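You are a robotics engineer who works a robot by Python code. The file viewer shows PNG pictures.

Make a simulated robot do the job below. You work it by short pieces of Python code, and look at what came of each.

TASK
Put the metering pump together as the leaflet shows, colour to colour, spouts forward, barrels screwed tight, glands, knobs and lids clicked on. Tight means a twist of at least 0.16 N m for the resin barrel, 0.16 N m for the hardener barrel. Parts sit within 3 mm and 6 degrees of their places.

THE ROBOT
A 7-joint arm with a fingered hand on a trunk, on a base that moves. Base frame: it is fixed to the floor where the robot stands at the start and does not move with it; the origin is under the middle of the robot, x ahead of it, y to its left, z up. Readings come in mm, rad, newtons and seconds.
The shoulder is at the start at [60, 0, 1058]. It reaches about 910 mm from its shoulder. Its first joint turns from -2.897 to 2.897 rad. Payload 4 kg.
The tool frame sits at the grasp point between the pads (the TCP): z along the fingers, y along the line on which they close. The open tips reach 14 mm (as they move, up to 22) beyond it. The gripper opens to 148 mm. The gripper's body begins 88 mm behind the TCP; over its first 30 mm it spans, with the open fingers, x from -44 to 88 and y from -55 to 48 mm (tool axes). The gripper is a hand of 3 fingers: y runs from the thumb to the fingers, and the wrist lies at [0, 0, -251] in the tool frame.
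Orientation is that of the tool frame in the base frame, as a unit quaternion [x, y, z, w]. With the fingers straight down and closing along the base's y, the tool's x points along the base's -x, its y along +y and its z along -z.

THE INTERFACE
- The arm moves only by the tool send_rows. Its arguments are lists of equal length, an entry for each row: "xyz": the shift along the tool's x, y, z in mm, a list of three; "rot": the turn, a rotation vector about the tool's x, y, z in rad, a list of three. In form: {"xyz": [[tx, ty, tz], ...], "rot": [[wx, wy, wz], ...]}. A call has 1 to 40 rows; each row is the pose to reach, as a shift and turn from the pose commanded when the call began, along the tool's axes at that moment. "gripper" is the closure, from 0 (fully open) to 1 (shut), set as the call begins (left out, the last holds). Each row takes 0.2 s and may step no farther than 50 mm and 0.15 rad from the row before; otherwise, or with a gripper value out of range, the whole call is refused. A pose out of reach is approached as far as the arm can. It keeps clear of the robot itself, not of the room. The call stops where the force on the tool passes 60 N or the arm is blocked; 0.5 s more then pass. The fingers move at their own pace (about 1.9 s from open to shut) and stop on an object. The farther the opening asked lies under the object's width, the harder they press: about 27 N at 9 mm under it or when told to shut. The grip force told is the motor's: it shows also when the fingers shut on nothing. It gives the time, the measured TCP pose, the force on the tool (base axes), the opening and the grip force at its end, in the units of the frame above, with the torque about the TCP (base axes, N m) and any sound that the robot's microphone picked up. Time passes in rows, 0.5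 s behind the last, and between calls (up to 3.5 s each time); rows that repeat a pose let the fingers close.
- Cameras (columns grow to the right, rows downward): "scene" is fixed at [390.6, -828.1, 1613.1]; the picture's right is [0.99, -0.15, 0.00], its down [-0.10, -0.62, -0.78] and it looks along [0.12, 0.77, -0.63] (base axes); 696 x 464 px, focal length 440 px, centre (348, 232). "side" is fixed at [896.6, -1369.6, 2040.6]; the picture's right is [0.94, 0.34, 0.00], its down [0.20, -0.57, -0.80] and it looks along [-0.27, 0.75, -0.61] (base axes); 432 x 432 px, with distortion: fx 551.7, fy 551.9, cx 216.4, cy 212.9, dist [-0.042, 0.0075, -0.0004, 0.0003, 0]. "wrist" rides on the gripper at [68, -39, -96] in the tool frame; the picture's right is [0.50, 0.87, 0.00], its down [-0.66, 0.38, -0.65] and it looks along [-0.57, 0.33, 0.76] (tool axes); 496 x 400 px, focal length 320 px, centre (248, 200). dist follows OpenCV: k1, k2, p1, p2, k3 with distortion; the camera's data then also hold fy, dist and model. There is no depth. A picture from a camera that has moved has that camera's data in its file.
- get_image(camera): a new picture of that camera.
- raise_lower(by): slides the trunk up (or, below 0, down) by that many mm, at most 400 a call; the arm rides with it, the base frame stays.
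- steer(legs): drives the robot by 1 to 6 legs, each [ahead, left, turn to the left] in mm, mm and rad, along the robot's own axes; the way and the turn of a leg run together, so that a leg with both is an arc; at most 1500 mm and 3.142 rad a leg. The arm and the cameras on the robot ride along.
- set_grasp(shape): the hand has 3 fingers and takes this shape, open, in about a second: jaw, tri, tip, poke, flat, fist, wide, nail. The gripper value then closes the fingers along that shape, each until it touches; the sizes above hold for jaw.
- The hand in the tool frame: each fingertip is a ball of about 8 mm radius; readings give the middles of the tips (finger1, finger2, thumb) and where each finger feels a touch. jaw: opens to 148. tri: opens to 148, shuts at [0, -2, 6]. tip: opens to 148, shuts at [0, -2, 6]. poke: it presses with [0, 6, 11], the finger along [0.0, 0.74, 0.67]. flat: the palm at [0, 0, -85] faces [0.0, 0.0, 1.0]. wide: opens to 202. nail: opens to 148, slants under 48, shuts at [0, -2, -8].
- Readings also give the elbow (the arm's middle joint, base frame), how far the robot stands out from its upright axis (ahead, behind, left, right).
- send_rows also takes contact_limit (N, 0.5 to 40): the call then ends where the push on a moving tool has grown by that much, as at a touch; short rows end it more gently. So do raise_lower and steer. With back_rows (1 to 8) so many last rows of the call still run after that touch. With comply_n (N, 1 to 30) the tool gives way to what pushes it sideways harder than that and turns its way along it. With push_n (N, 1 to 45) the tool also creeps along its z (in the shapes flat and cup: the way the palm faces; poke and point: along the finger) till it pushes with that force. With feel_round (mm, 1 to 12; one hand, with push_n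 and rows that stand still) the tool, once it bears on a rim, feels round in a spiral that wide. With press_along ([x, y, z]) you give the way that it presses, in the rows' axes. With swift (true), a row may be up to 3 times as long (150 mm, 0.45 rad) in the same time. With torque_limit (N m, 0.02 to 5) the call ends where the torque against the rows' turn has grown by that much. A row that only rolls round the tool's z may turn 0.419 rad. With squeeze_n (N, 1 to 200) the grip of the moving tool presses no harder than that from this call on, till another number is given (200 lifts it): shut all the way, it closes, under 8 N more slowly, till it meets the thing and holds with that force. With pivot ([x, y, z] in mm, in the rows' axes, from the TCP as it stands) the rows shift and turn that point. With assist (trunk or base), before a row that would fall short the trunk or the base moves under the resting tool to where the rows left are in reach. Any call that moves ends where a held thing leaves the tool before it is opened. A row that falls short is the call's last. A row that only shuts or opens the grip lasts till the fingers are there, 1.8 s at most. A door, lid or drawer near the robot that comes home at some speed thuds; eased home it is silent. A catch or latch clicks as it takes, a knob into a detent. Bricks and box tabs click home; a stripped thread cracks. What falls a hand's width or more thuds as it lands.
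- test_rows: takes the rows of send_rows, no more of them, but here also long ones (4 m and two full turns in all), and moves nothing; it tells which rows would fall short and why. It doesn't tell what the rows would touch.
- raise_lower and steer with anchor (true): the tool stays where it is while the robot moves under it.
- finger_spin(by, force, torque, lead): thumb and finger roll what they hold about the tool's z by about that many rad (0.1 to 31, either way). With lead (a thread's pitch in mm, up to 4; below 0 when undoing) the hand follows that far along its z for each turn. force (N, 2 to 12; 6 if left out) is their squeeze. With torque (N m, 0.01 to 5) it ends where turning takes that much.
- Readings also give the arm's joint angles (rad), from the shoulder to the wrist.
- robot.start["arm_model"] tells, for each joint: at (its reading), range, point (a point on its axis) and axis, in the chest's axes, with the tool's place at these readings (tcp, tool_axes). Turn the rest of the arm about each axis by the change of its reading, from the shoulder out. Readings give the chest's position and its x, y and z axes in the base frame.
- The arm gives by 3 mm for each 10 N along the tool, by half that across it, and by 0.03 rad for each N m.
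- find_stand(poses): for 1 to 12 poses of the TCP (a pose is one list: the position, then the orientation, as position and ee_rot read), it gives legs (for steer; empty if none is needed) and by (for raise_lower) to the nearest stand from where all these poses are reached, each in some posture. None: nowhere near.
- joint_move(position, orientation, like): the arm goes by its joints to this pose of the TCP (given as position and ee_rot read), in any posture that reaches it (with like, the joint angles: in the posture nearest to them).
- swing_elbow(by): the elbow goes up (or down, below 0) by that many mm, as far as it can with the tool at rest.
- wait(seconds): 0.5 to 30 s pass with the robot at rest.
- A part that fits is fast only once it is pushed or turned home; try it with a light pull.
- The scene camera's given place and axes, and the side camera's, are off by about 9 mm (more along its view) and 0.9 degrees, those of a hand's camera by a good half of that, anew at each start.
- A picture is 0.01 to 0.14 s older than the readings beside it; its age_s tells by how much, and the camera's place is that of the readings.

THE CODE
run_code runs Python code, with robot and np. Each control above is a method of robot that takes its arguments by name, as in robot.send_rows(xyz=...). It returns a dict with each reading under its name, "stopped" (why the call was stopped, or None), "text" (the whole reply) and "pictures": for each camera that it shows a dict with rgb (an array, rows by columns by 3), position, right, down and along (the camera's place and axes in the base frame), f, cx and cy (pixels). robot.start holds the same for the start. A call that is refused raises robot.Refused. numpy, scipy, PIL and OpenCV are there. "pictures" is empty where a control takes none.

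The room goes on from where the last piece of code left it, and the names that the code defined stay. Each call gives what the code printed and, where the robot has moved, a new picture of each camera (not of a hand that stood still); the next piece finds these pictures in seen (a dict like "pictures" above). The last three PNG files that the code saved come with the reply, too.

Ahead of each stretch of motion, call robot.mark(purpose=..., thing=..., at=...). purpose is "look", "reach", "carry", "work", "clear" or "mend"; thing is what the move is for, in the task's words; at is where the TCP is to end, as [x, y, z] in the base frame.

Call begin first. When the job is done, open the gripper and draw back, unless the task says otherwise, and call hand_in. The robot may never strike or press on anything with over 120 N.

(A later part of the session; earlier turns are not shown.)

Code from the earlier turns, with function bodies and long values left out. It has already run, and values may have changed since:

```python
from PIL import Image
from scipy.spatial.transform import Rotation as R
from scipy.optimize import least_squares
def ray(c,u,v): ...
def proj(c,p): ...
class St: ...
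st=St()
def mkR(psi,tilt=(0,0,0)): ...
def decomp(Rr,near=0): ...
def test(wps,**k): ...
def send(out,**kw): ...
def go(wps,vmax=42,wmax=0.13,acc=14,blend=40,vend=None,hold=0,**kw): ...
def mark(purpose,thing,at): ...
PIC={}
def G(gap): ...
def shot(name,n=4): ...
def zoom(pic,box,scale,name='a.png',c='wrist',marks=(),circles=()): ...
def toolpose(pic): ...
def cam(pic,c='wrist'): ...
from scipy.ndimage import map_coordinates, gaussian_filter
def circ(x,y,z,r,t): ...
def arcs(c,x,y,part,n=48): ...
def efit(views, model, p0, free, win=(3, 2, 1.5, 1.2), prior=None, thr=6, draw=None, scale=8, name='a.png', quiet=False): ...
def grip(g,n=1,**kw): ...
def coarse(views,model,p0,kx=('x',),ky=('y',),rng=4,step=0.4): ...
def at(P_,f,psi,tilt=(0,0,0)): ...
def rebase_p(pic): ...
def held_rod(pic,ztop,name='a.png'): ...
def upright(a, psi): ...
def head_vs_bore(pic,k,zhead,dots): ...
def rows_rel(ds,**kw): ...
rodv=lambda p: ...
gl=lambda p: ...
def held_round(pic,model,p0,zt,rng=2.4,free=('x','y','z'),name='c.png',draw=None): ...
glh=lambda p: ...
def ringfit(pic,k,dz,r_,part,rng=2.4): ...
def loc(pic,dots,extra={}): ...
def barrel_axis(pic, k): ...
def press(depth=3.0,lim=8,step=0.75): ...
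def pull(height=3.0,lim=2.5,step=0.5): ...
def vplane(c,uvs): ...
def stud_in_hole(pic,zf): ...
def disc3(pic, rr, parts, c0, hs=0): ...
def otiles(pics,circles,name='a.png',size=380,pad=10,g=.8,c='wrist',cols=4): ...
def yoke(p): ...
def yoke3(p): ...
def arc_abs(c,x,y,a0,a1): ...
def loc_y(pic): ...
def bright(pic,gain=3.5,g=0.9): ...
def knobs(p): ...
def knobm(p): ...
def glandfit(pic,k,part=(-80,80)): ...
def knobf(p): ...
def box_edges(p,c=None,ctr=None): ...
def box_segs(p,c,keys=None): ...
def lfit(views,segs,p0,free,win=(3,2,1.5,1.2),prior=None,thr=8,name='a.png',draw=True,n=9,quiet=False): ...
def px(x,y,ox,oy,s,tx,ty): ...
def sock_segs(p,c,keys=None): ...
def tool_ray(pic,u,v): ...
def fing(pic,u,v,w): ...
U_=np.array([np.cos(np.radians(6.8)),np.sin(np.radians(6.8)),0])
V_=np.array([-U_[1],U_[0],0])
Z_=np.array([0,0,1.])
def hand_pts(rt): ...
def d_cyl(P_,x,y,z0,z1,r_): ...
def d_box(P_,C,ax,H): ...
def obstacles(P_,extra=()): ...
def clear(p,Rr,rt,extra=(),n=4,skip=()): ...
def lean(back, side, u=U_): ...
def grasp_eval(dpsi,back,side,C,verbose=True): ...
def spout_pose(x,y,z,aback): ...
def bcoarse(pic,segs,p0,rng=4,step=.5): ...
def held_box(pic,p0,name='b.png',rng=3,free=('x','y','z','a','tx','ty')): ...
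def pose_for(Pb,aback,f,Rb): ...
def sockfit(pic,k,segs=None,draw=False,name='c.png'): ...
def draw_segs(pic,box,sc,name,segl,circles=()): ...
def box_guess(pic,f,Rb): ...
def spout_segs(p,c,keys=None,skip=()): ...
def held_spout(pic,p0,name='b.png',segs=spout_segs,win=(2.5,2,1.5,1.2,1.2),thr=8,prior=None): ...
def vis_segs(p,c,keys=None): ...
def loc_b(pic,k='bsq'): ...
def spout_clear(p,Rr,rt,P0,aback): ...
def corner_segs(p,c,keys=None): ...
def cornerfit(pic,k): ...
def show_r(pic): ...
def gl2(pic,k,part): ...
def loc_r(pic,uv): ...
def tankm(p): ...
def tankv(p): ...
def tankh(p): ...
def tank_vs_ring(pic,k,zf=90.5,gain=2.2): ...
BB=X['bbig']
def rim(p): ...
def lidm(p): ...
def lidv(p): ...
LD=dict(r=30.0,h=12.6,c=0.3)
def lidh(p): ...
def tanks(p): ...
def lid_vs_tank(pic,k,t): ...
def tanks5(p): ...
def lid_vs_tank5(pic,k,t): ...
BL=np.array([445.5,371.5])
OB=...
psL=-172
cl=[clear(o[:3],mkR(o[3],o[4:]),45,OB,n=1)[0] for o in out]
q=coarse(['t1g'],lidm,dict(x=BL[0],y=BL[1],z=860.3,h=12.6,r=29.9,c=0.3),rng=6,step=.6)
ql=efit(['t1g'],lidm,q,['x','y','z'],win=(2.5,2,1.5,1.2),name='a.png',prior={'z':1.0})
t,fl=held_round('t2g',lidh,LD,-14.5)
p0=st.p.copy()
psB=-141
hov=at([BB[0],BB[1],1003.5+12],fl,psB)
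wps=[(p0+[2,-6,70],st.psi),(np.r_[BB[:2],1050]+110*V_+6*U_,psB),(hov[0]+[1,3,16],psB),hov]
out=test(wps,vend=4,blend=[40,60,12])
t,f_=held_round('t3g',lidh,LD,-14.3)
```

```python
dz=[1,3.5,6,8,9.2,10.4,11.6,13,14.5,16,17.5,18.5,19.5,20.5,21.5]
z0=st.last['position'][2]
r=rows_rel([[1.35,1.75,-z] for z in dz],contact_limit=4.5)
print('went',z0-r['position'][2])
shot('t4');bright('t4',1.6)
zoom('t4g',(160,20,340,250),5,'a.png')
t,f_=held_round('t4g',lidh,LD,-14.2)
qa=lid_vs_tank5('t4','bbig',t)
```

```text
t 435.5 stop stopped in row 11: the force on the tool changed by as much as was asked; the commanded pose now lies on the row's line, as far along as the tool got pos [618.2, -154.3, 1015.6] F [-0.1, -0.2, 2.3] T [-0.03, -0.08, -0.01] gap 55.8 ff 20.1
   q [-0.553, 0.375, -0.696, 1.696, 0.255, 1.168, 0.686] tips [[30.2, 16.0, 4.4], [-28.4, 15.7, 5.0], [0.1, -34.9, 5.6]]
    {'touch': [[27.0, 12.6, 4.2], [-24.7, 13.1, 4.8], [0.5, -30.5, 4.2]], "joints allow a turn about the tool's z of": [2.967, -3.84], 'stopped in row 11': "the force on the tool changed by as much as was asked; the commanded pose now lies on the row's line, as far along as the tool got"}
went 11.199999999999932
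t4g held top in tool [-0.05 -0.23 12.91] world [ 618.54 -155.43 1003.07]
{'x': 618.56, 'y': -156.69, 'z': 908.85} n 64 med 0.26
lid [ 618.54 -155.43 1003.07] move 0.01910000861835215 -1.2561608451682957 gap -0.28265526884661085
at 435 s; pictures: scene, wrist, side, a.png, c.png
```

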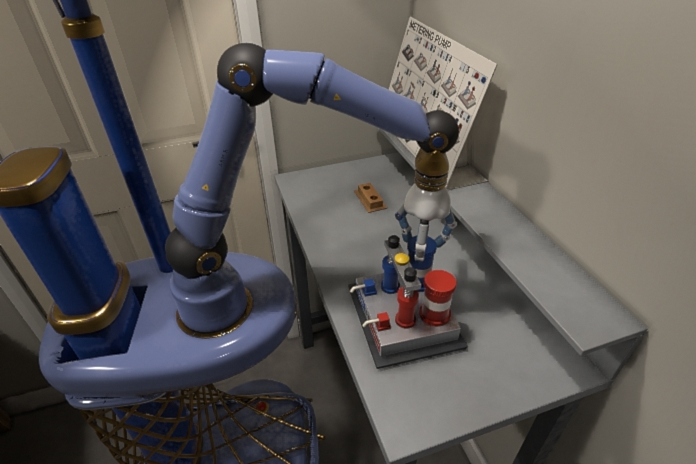

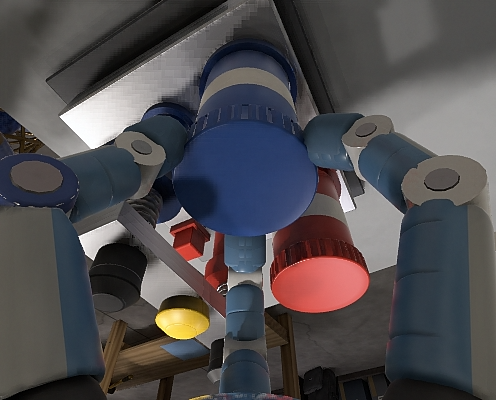

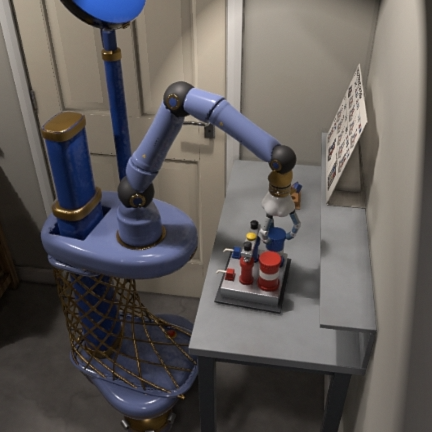

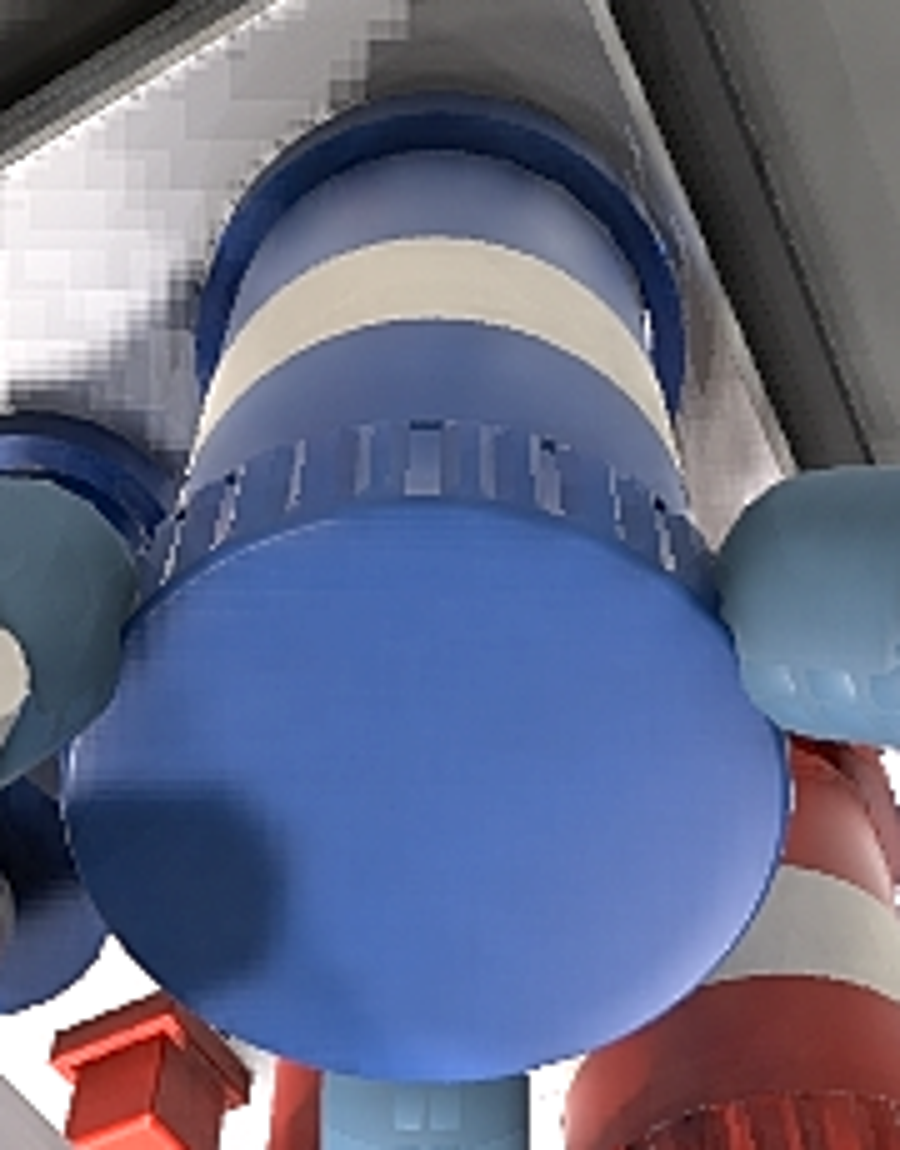

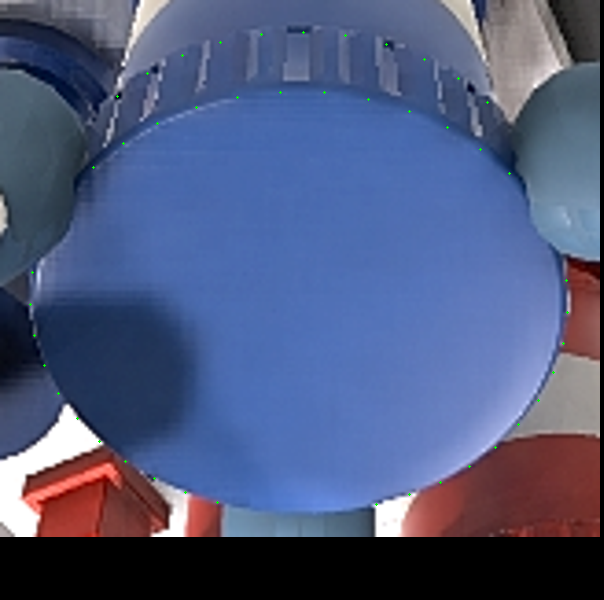

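```python
def edge_pts(pic,cx,cy,z,r_,angs,w=4):
    c=cam(pic);im=PIC[pic]['wrist']['rgb'].astype(float);t_=arcs(c,cx,cy,angs,n=96);U=proj(c,circ(cx,cy,z,r_,t_));T=proj(c,circ(cx,cy,z,r_,t_+1e-3))-U
    N=np.c_[T[:,1],-T[:,0]];N/=np.linalg.norm(N,axis=1)[:,None];ss=np.arange(-w,w+.01,.1)
    def smp(d):
        Q=U[:,None]+N[:,None]*(ss+d)[None,:,None]-.5
        return np.stack([map_coordinates(im[...,k],[Q[...,1],Q[...,0]],order=1,mode='nearest') for k in range(3)],-1)
    g=np.linalg.norm(smp(.6)-smp(-.6),axis=-1);i=g.argmax(1);return (U+N*ss[i][:,None])[g.max(1)>8]
def tilt_fit(pic,t0):
    tp,Rr=toolpose(pic);c=cam(pic)
    E=np.concatenate([edge_pts(pic,t0[0],t0[1],t0[2]+12.6,30,a,3) for a in ((72,160),(200,288))]+[edge_pts(pic,t0[0],t0[1],t0[2]+12.6,29.7,(-50,50),3.5)])
    D=np.array([ray(c,*e)[1] for e in E]);o=np.array(c['position'])
    def res(x):
        n=np.array([x[3],x[4],1.]);n/=np.linalg.norm(n);C=x[:3];s=((C-o)@n)/(D@n);P_=o+D*s[:,None];return np.linalg.norm(P_-C,axis=1)-29.75
    f=least_squares(res,np.r_[t0[:2],t0[2]+12.6,0,0],loss='cauchy',f_scale=.15)
    print(pic,'top centre - tcp',f.x[:3]-tp,'normal deg',np.degrees(f.x[3:]),'med',np.median(np.abs(f.fun)).round(2));return f.x
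for pc,ff in (('t2g',[-0.79,0.48,14.33]),('t3g',[-1.0,0.5,14.3]),('t4g',[-0.05,-0.23,12.91]),('s4g',[0.98,1.6,14.07]),('s5g',[0.69,1.75,13.96])):
    tp,Rr=toolpose(pc);x_=tilt_fit(pc,tp+Rr.apply(ff))
im=np.concatenate([PIC['t3g']['wrist']['rgb'][95:245,160:335],PIC['t4g']['wrist']['rgb'][95:245,160:335]],1)
Image.fromarray(im).resize((im.shape[1]*4,im.shape[0]*4),Image.BICUBIC).save('b.png')
print(toolpose('t4')[0],qa)
```

```text
t2g top centre - tcp [ 0.29 -0.27 -0.58] normal deg [ 0.69 -1.09] med 0.15
t3g top centre - tcp [-0.62 -1.31 -1.69] normal deg [1.27 0.26] med 0.13
t4g top centre - tcp [-0.7  -0.67 -1.49] normal deg [0.79 1.29] med 0.19
s4g top centre - tcp [ 1.67 -1.52 -1.18] normal deg [ 0.29 -1.53] med 0.09
s5g top centre - tcp [ 1.47 -1.53 -1.07] normal deg [-0.04 -1.11] med 0.09
[ 618.78 -155.53 1015.98] {'r': 26.7, 'rb': 27.05, 'ri': 24.65, 'b0': 39.4, 'b1': 61.7, 'h': 94.5, 'x': 618.5604472855176, 'y': -156.68952175186328, 'z': 908.8547942851749}
at 435 s; pictures: b.png
```

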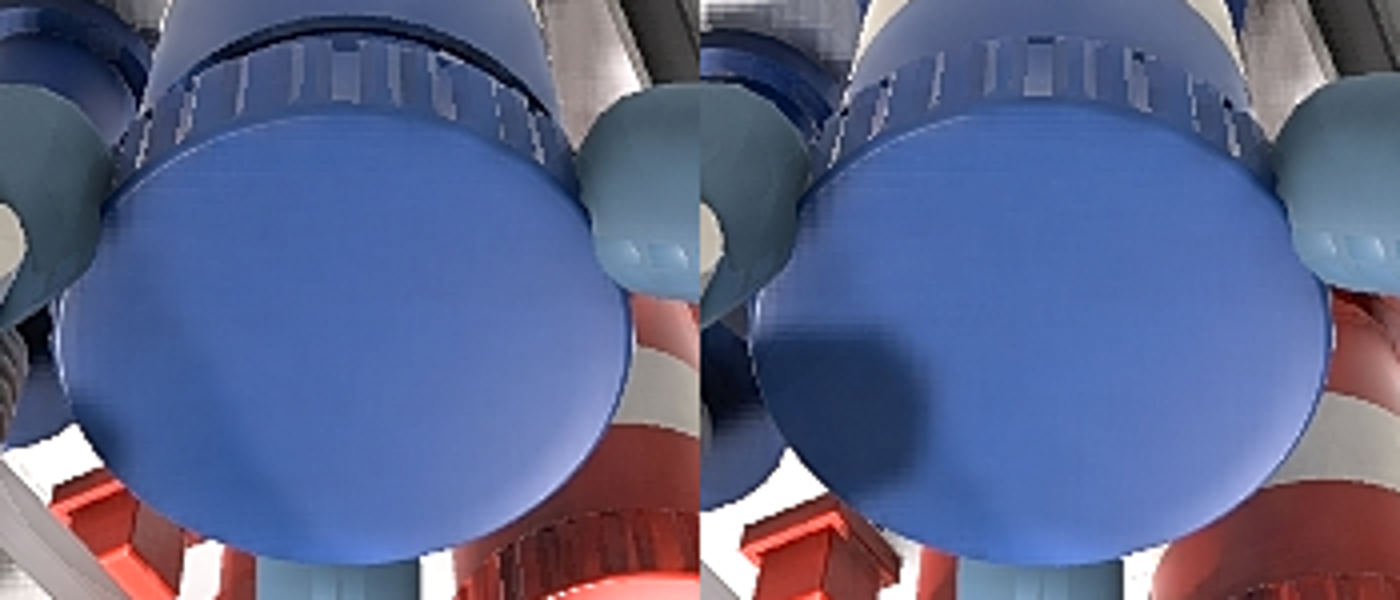

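```python
pa=st.R.inv().apply([0,0,-1.]).round(4).tolist()
path=[(0.3,-0.4),(0.6,-0.8),(0.9,-1.2),(1.1,-1.5),(1.1,-1.5),(0.9,-1.2)]+[(0.8,-1.1)]*6
z0=st.last['position'][2]
r=rows_rel([[a,b,0] for a,b in path],push_n=3,press_along=pa)
print('went',z0-r['position'][2])
shot('t5');bright('t5',1.6)
zoom('t5g',(160,20,340,250),5,'a.png')
t,f_=held_round('t5g',lidh,LD,-13.5)
qa=lid_vs_tank5('t5','bbig',t);x_=tilt_fit('t5g',t)
```

```text
t 438.0 stop None pos [618.7, -154.7, 1015.5] F [-0.2, 0.0, 1.8] T [-0.04, -0.04, -0.04] gap 55.8 ff 20.0
   q [-0.55, 0.377, -0.696, 1.695, 0.257, 1.168, 0.684] tips [[30.2, 16.0, 4.4], [-28.4, 15.7, 5.0], [0.1, -34.9, 5.6]]
    {'mean force': [-0.3, 0.03, 2.8], 'touch': [[26.7, 13.2, 4.8], [-25.6, 13.1, 5.1], [-0.3, -29.6, 4.5]], "joints allow a turn about the tool's z of": [2.967, -3.84]}
went 0.10000000000002274
t5g held top in tool [-0.19 -0.27 13.08] world [ 618.93 -156.   1002.8 ]
{'x': 618.81, 'y': -157.0, 'z': 908.85} n 64 med 0.27
lid [ 618.93 -156.   1002.8 ] move -0.12457885460037232 -1.0058884236452457 gap -0.5476025897830823
t5g top centre - tcp [-0.71 -0.56 -1.27] normal deg [1.02 1.19] med 0.18
at 438 s; pictures: scene, wrist, side, a.png, c.png
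```

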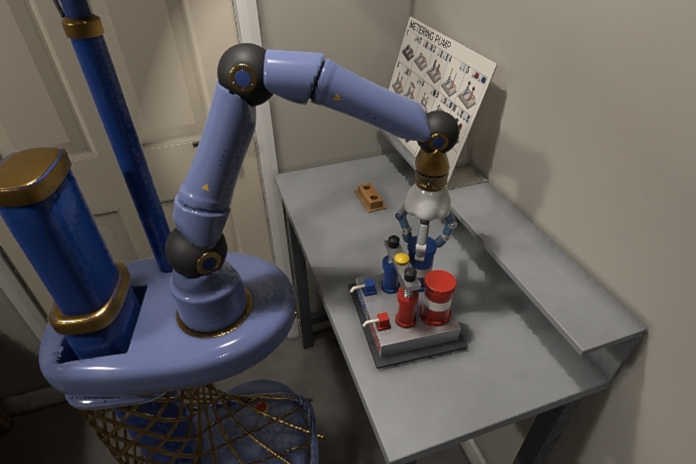

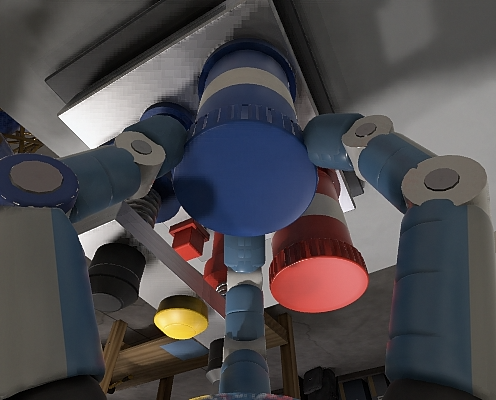

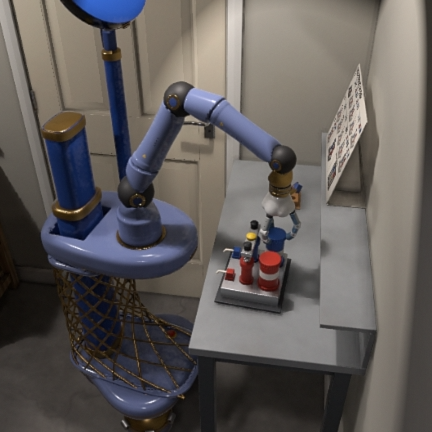

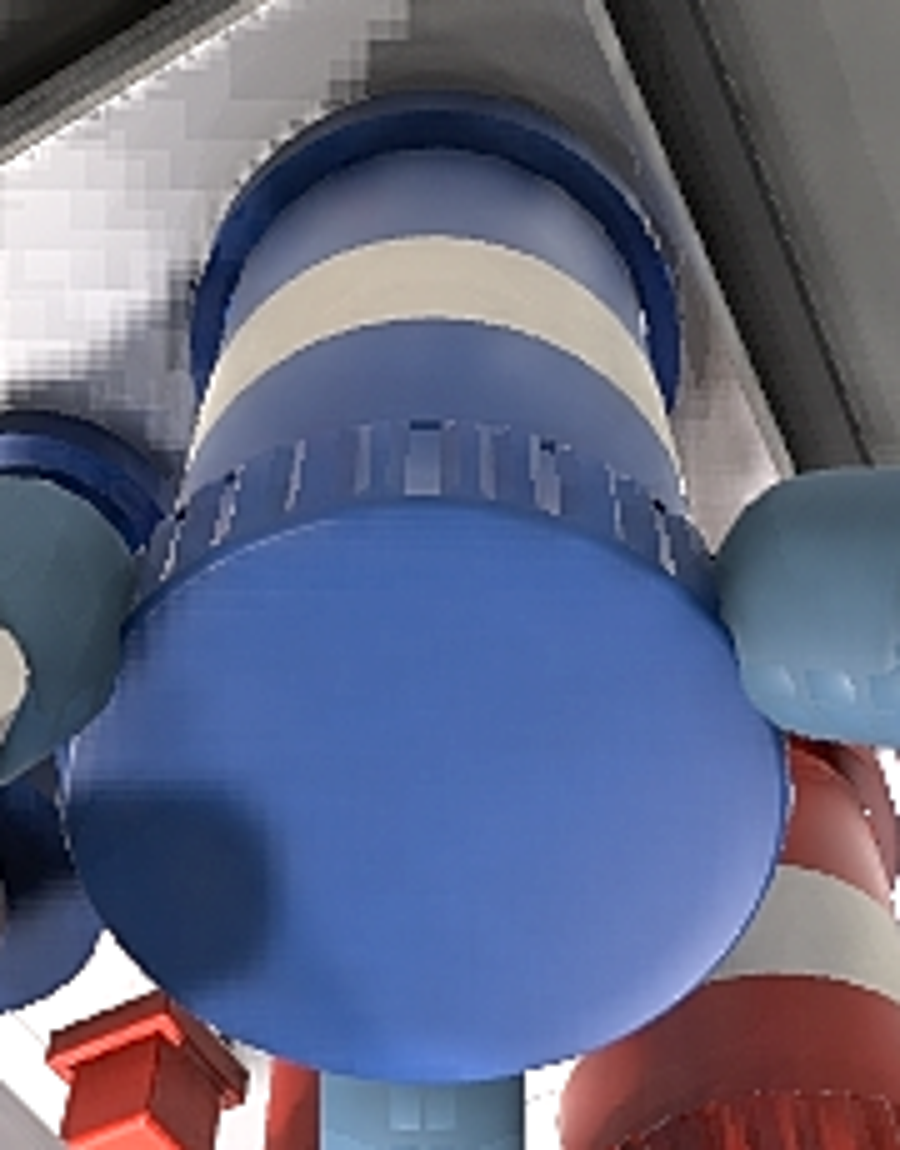

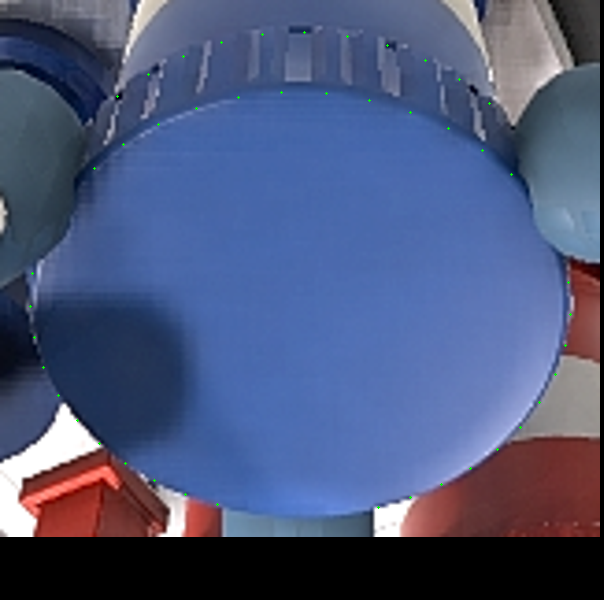

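```python
pa=st.R.inv().apply([0,0,-1.]).round(4).tolist()
path=[(0.65*k/7,-1.7*k/7) for k in range(1,8)]+[(0.65,-1.7)]*5
z0=st.last['position'][2]
r=rows_rel([[a,b,0] for a,b in path],push_n=3,press_along=pa)
print('went',z0-r['position'][2])
shot('t6');bright('t6',1.6)
zoom('t6g',(160,20,340,250),5,'a.png')
t,f_=held_round('t6g',lidh,LD,-13.5)
qa=lid_vs_tank5('t6','bbig',t);x_=tilt_fit('t6g',t)
```

```text
t 440.6 stop None pos [618.7, -158.2, 1016.8] F [0.1, 0.3, 3.5] T [-0.07, 0.0, 0.02] gap 56.3 ff 19.4
   q [-0.546, 0.379, -0.696, 1.691, 0.258, 1.169, 0.681] tips [[30.2, 16.0, 4.4], [-30.5, 15.2, 4.6], [0.1, -34.9, 5.6]]
    {'mean force': [-0.06, 0.42, 3.05], 'touch': [[25.7, 12.8, 3.9], [-25.6, 12.7, 4.7], [-0.1, -30.0, 3.5]], "joints allow a turn about the tool's z of": [2.967, -3.84]}
went -1.2999999999999545
t6g held top in tool [-0.52 -0.48 13.28] world [ 618.71 -157.25 1002.42]
{'x': 618.66, 'y': -157.07, 'z': 910.17} n 62 med 0.25
lid [ 618.71 -157.25 1002.42] move -0.04971541561224058 0.18078308539676868 gap -2.2498027737876782
t6g top centre - tcp [-1.14 -0.62 -1.49] normal deg [0.9  1.29] med 0.15
at 441 s; pictures: scene, wrist, side, a.png, c.png
```

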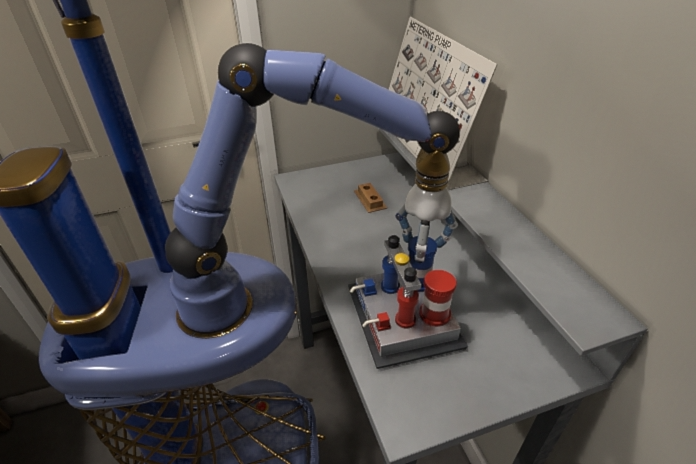

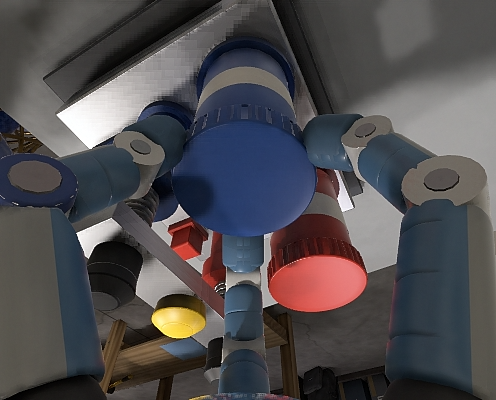

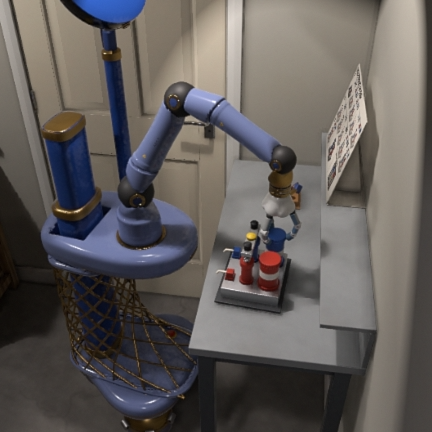

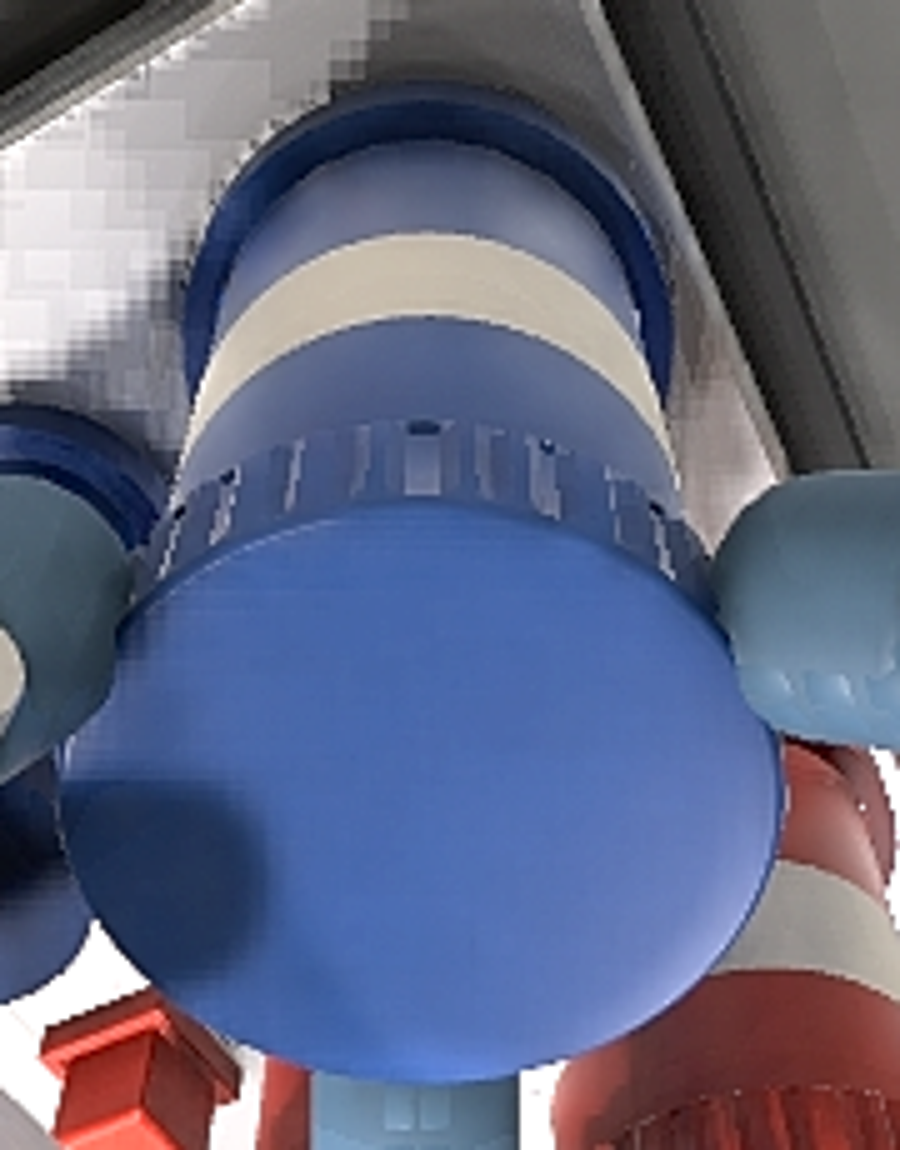

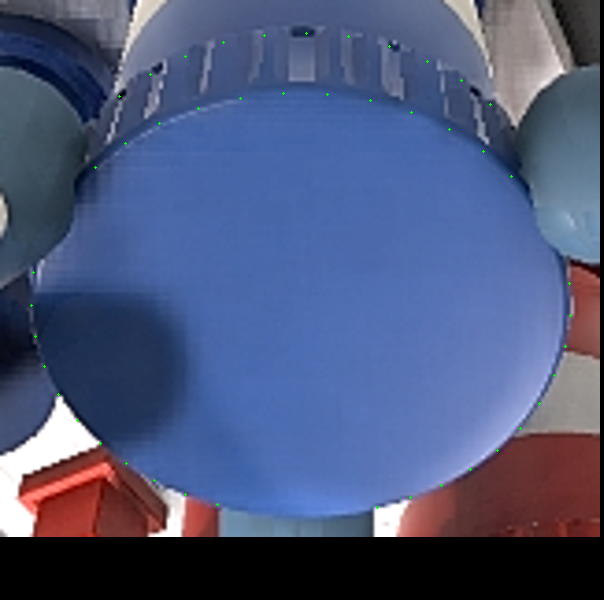

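```python
mark('mend','blue lid',st.p+[0,0,3])
r=rows_rel([[0,0,z] for z in (1.2,2.6,4.0,4.6)])
shot('t7');bright('t7',1.6)
zoom('t7g',(160,20,340,250),5,'a.png')
t,f_=held_round('t7g',lidh,LD,-13.5)
qa=lid_vs_tank5('t7','bbig',t);x_=tilt_fit('t7g',t);print(toolpose('t7')[0])
```

```text
t 441.6 stop None pos [618.1, -157.6, 1020.1] F [0.8, 0.0, 0.0] T [-0.01, -0.03, -0.03] gap 55.4 ff 19.9
   q [-0.545, 0.375, -0.696, 1.684, 0.255, 1.18, 0.681] tips [[30.2, 16.0, 4.4], [-30.1, 15.8, 5.6], [0.1, -34.9, 5.6]]
    {'touch': [[27.2, 13.3, 4.3], [-25.0, 12.9, 3.8], [-0.2, -29.8, 3.9]], "joints allow a turn about the tool's z of": [2.967, -3.84]}
t7g held top in tool [-0.74 -0.12 14.12] world [ 619.16 -158.37 1007.15]
{'x': 618.76, 'y': -157.48, 'z': 909.05} n 64 med 0.23
lid [ 619.16 -158.37 1007.15] move -0.40209210443379106 0.8941171936318426 gap 3.603618392791077
t7g top centre - tcp [-0.37  0.02 -0.67] normal deg [ 1.16 -0.45] med 0.19
[ 619.87 -157.97 1021.27]
at 442 s; pictures: scene, wrist, side, a.png, c.png
```

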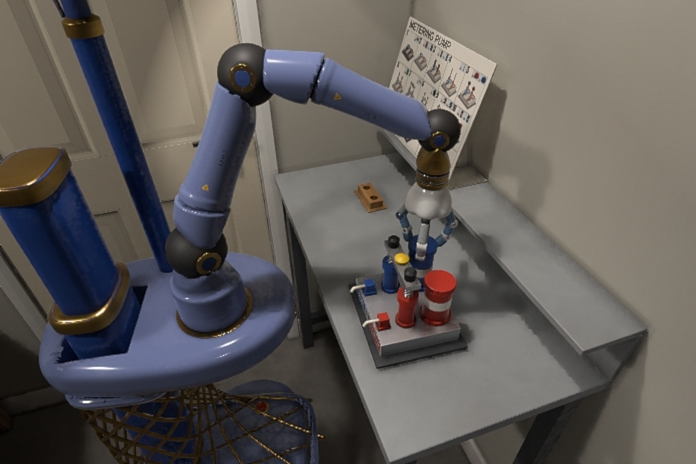

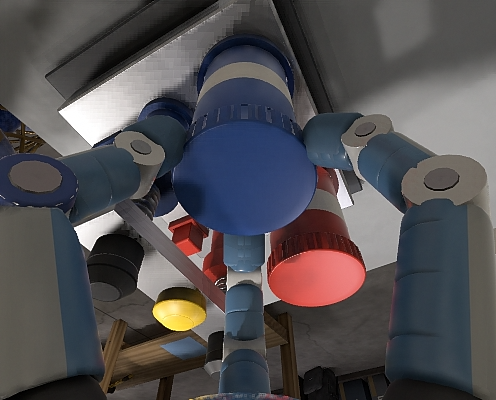

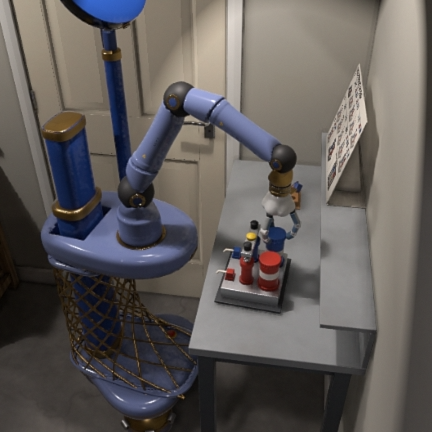

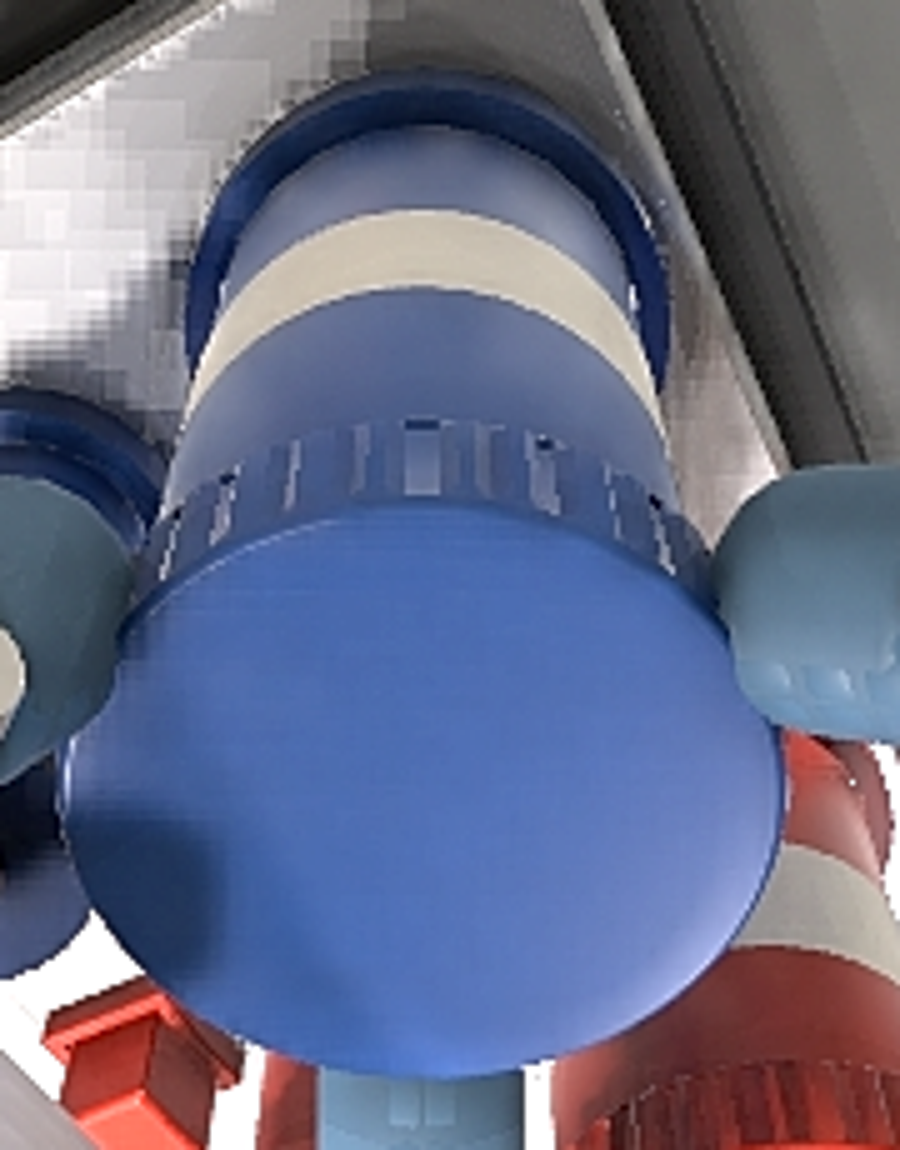

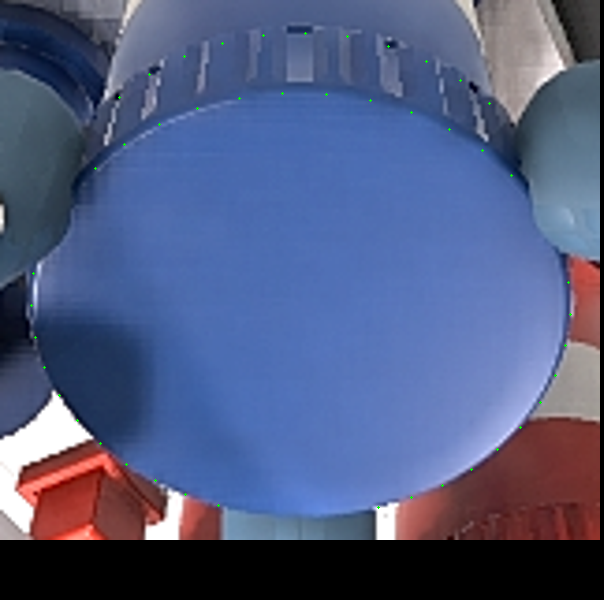

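```python
mark('carry','blue lid',st.p+[0,0,-14])
dz=[1,2.2,3.2,4.1,5,6,7,8.3,9.8,11.3,12.5,13.5,14.5,15.5,16.5]
z0=st.last['position'][2]
r=rows_rel([[-0.35,0.1,-z] for z in dz],contact_limit=3.5)
print('went',z0-r['position'][2])
shot('t8');bright('t8',1.6)
zoom('t8g',(160,20,340,250),5,'a.png')
t,f_=held_round('t8g',lidh,LD,-13.5)
qa=lid_vs_tank5('t8','bbig',t);x_=tilt_fit('t8g',t);print(toolpose('t8')[0])
```

```text
t 443.7 stop stopped in row 8: the force on the tool changed by as much as was asked; the commanded pose now lies on the row's line, as far along as the tool got pos [617.7, -157.7, 1014.8] F [-0.1, -1.1, 1.2] T [-0.04, 0.03, 0.01] gap 55.4 ff 20.4
   q [-0.546, 0.377, -0.695, 1.691, 0.255, 1.171, 0.681] tips [[30.2, 16.0, 4.4], [-30.1, 15.8, 5.6], [0.1, -34.9, 5.6]]
    {'touch': [[27.2, 13.1, 3.8], [-25.0, 13.5, 5.1], [0.5, -30.0, 4.3]], "joints allow a turn about the tool's z of": [2.967, -3.84], 'stopped in row 8': "the force on the tool changed by as much as was asked; the commanded pose now lies on the row's line, as far along as the tool got"}
went 5.300000000000068
t8g held top in tool [-0.48 -0.17 13.7 ] world [ 617.62 -156.62 1002.62]
{'x': 617.32, 'y': -156.01, 'z': 909.0} n 64 med 0.18
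lid [ 617.62 -156.62 1002.62] move -0.3002874071895576 0.609068108596091 gap -0.8828398076317399
t8g top centre - tcp [-0.89 -0.41 -1.39] normal deg [0.82 0.61] med 0.13
[ 618.19 -156.42 1016.32]
at 444 s; pictures: scene, wrist, side, a.png, c.png
```

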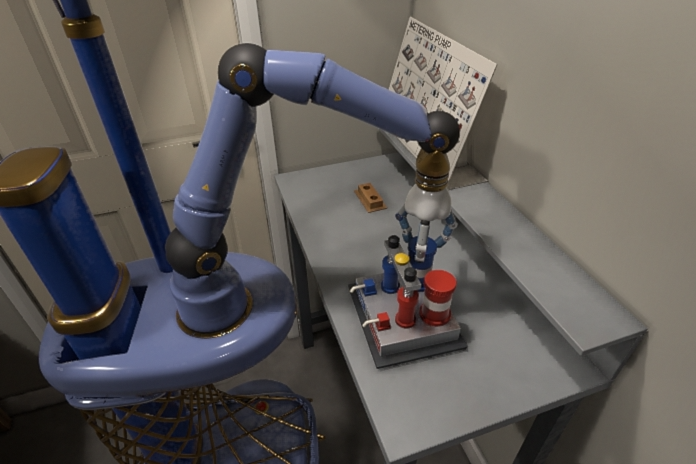

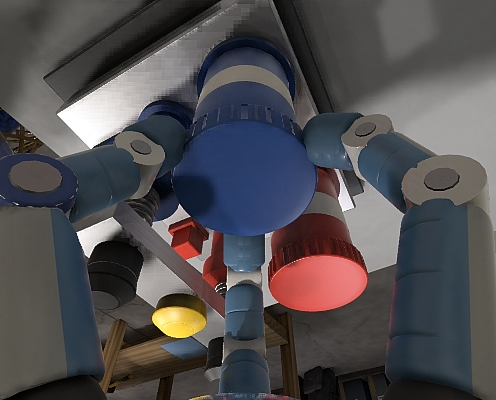

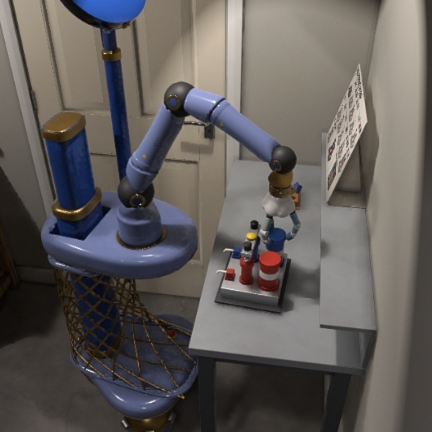

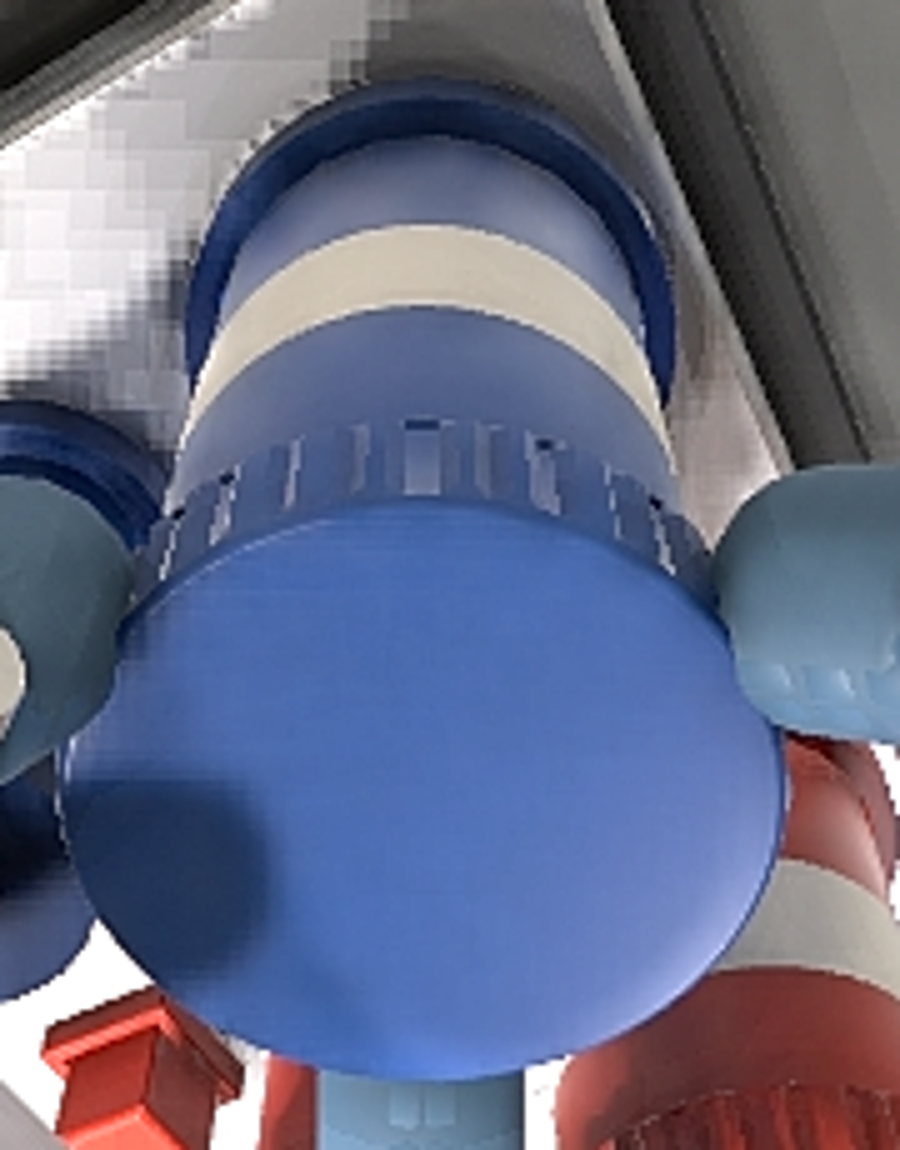

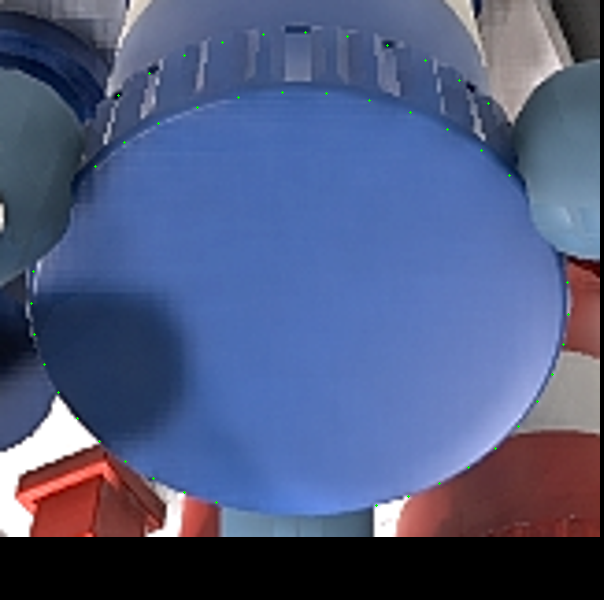

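```python
mark('mend','blue lid',st.p+[0,0,-9])
e=np.array([np.cos(np.radians(247)),np.sin(np.radians(247)),0]);lft=np.array([np.cos(np.radians(157)),np.sin(np.radians(157)),0])
fL=np.array([-0.4,-0.2,13.8]);R0_=st.R;Pc=st.p+R0_.apply(fL)
def lid_row(c_,z,tl,l_=0.35):
    Rn=R.from_rotvec(np.radians(tl+1.3)*np.cross(Z_,e))*R0_;P_=Pc+(c_+0.55)*e+l_*lft+[0,0,z+0.6]
    ps_,ti_=decomp(Rn,st.psi);return np.r_[P_-Rn.apply(fL),ps_,ti_]
seq=[(-0.5,1.4,-0.6),(0.3,2.9,1.8),(1.4,3.2,4.2),(1.7,2.0,4.8),(1.7,0.6,4.8),(1.5,-0.5,4.8),(0.3,-0.6,4.8),(-0.9,-0.6,4.8),(-1.4,-0.6,4.6),(-1.4,-1.3,3.2),(-1.4,-2.0,1.8),(-1.3,-2.8,0.4),(-0.9,-3.9,0),(-0.4,-5.3,0),(-0.2,-6.8,0),(-0.2,-8.2,0),(-0.2,-9.3,0),(-0.2,-10.3,0),(-0.2,-11.3,0),(-0.2,-12.3,0)]
rows=np.array([lid_row(*s) for s in seq])
off=toolpose('t8')[0]-st.p
print(min(clear(o[:3]+off,mkR(o[3],o[4:]),34.5,OB[:3],n=1)[0] for o in rows))
z0=st.last['position'][2]
r=send(rows,contact_limit=4)
print('went',z0-r['position'][2])
shot('t9');bright('t9',1.6)
zoom('t9g',(160,20,340,250),5,'a.png')
t,f_=held_round('t9g',lidh,LD,-13.5)
qa=lid_vs_tank5('t9','bbig',t);print(toolpose('t9')[0],np.degrees(decomp(toolpose('t9')[1],-141)[1]))
```

```text
(10.2, 'button', 'f2')
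t 448.2 stop stopped in row 20: the force on the tool changed by as much as was asked; the commanded pose now lies on the row's line, as far along as the tool got pos [618.2, -158.2, 1007.6] F [-0.6, 0.1, 2.3] T [-0.04, 0.04, -0.01] gap 56.7 ff 19.8
   q [-0.524, 0.372, -0.679, 1.724, 0.281, 1.131, 0.648] tips [[30.2, 16.0, 4.4], [-29.9, 16.2, 5.4], [0.1, -34.9, 5.6]]
    {'touch': [[25.9, 13.2, 4.1], [-25.5, 13.3, 5.4], [0.4, -29.4, 4.1]], "joints allow a turn about the tool's z of": [2.967, -3.84], 'stopped in row 20': "the force on the tool changed by as much as was asked; the commanded pose now lies on the row's line, as far along as the tool got"}
went 7.199999999999932
t9g held top in tool [-1.09 -0.37 14.16] world [ 616.21 -157.48  992.26]
{'x': 616.88, 'y': -156.0, 'z': 908.94} n 65 med 0.21
lid [ 616.21 -157.48  992.26] move 0.6787167811494328 1.47670459213424 gap -11.179868698031896
[ 617.13 -157.4  1006.44] [ 1.32 -0.63  0.  ]
at 448 s; pictures: scene, wrist, side, a.png, c.png
```

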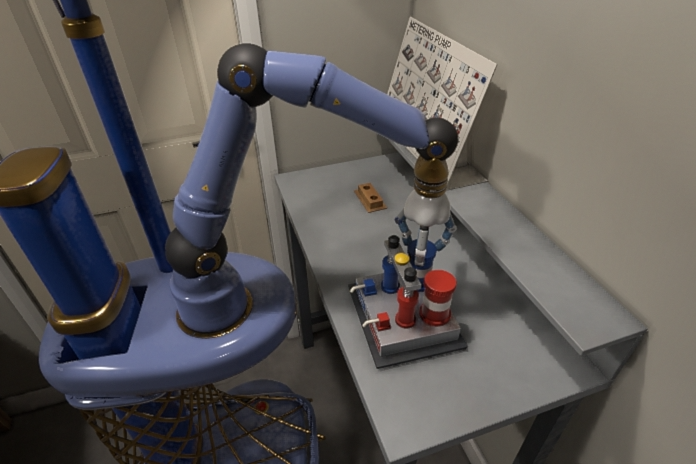

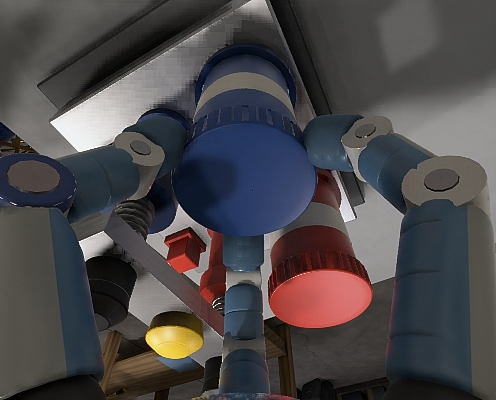

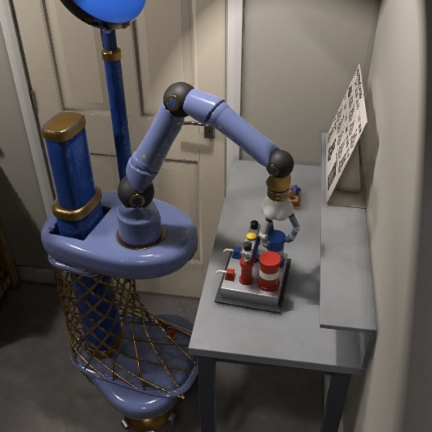

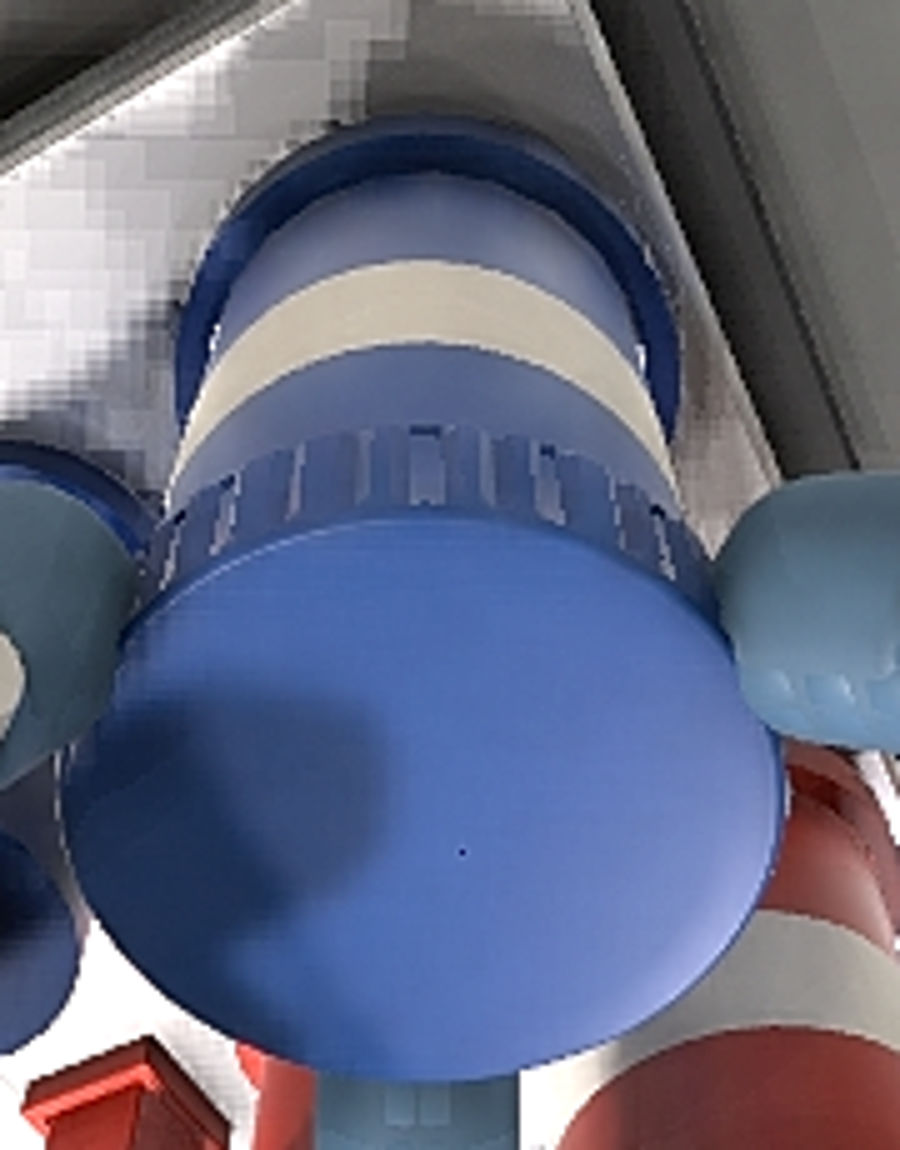

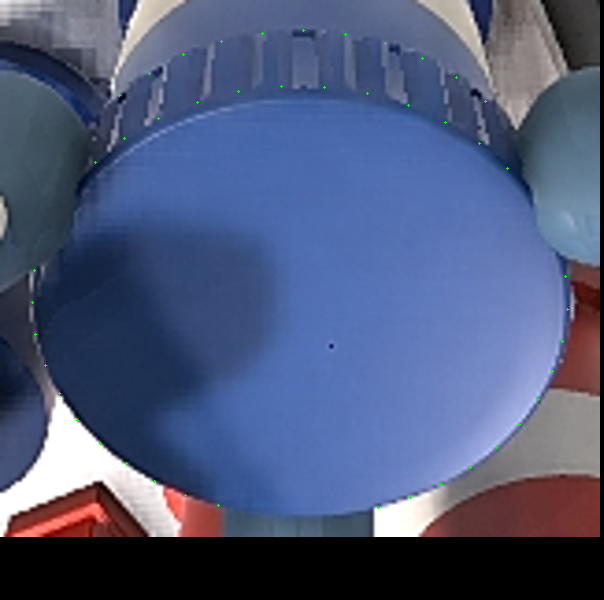

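```python
mark('work','blue lid',st.p+[0,0,-2])
R0_=st.R;Pc=st.p+R0_.apply([-0.4,-0.2,3]);rows=[]
for i in range(10):
    Rn=R.from_rotvec(np.radians(-0.8*min((i+1)/3,1))*np.cross(Z_,e))*R0_;ps_,ti_=decomp(Rn,st.psi)
    rows.append(np.r_[Pc+[0,0,-0.9*(i+1)]-Rn.apply([-0.4,-0.2,3]),ps_,ti_])
z0=st.last['position'][2]
r=send(np.array(rows),contact_limit=16,squeeze_n=27)
print('went',z0-r['position'][2])
shot('t10');bright('t10',1.6)
zoom('t10g',(160,20,340,250),5,'a.png')
```

```text
t 450.3 stop None pos [616.9, -157.2, 1004.4] F [0.1, -2.2, 15.9] T [-0.08, -0.01, -0.01] gap 56.4 ff 27.5
   q [-0.529, 0.382, -0.679, 1.724, 0.274, 1.126, 0.661] tips [[30.2, 16.0, 4.4], [-28.8, 16.0, 4.8], [0.1, -34.9, 5.6]]
    {'touch': [[27.1, 12.8, 3.9], [-25.1, 13.1, 4.8], [0.2, -29.7, 4.0]], "joints allow a turn about the tool's z of": [2.967, -3.84], 'heard': 'snap'}
went 3.2000000000000455
at 450 s; pictures: scene, wrist, side, a.png
```

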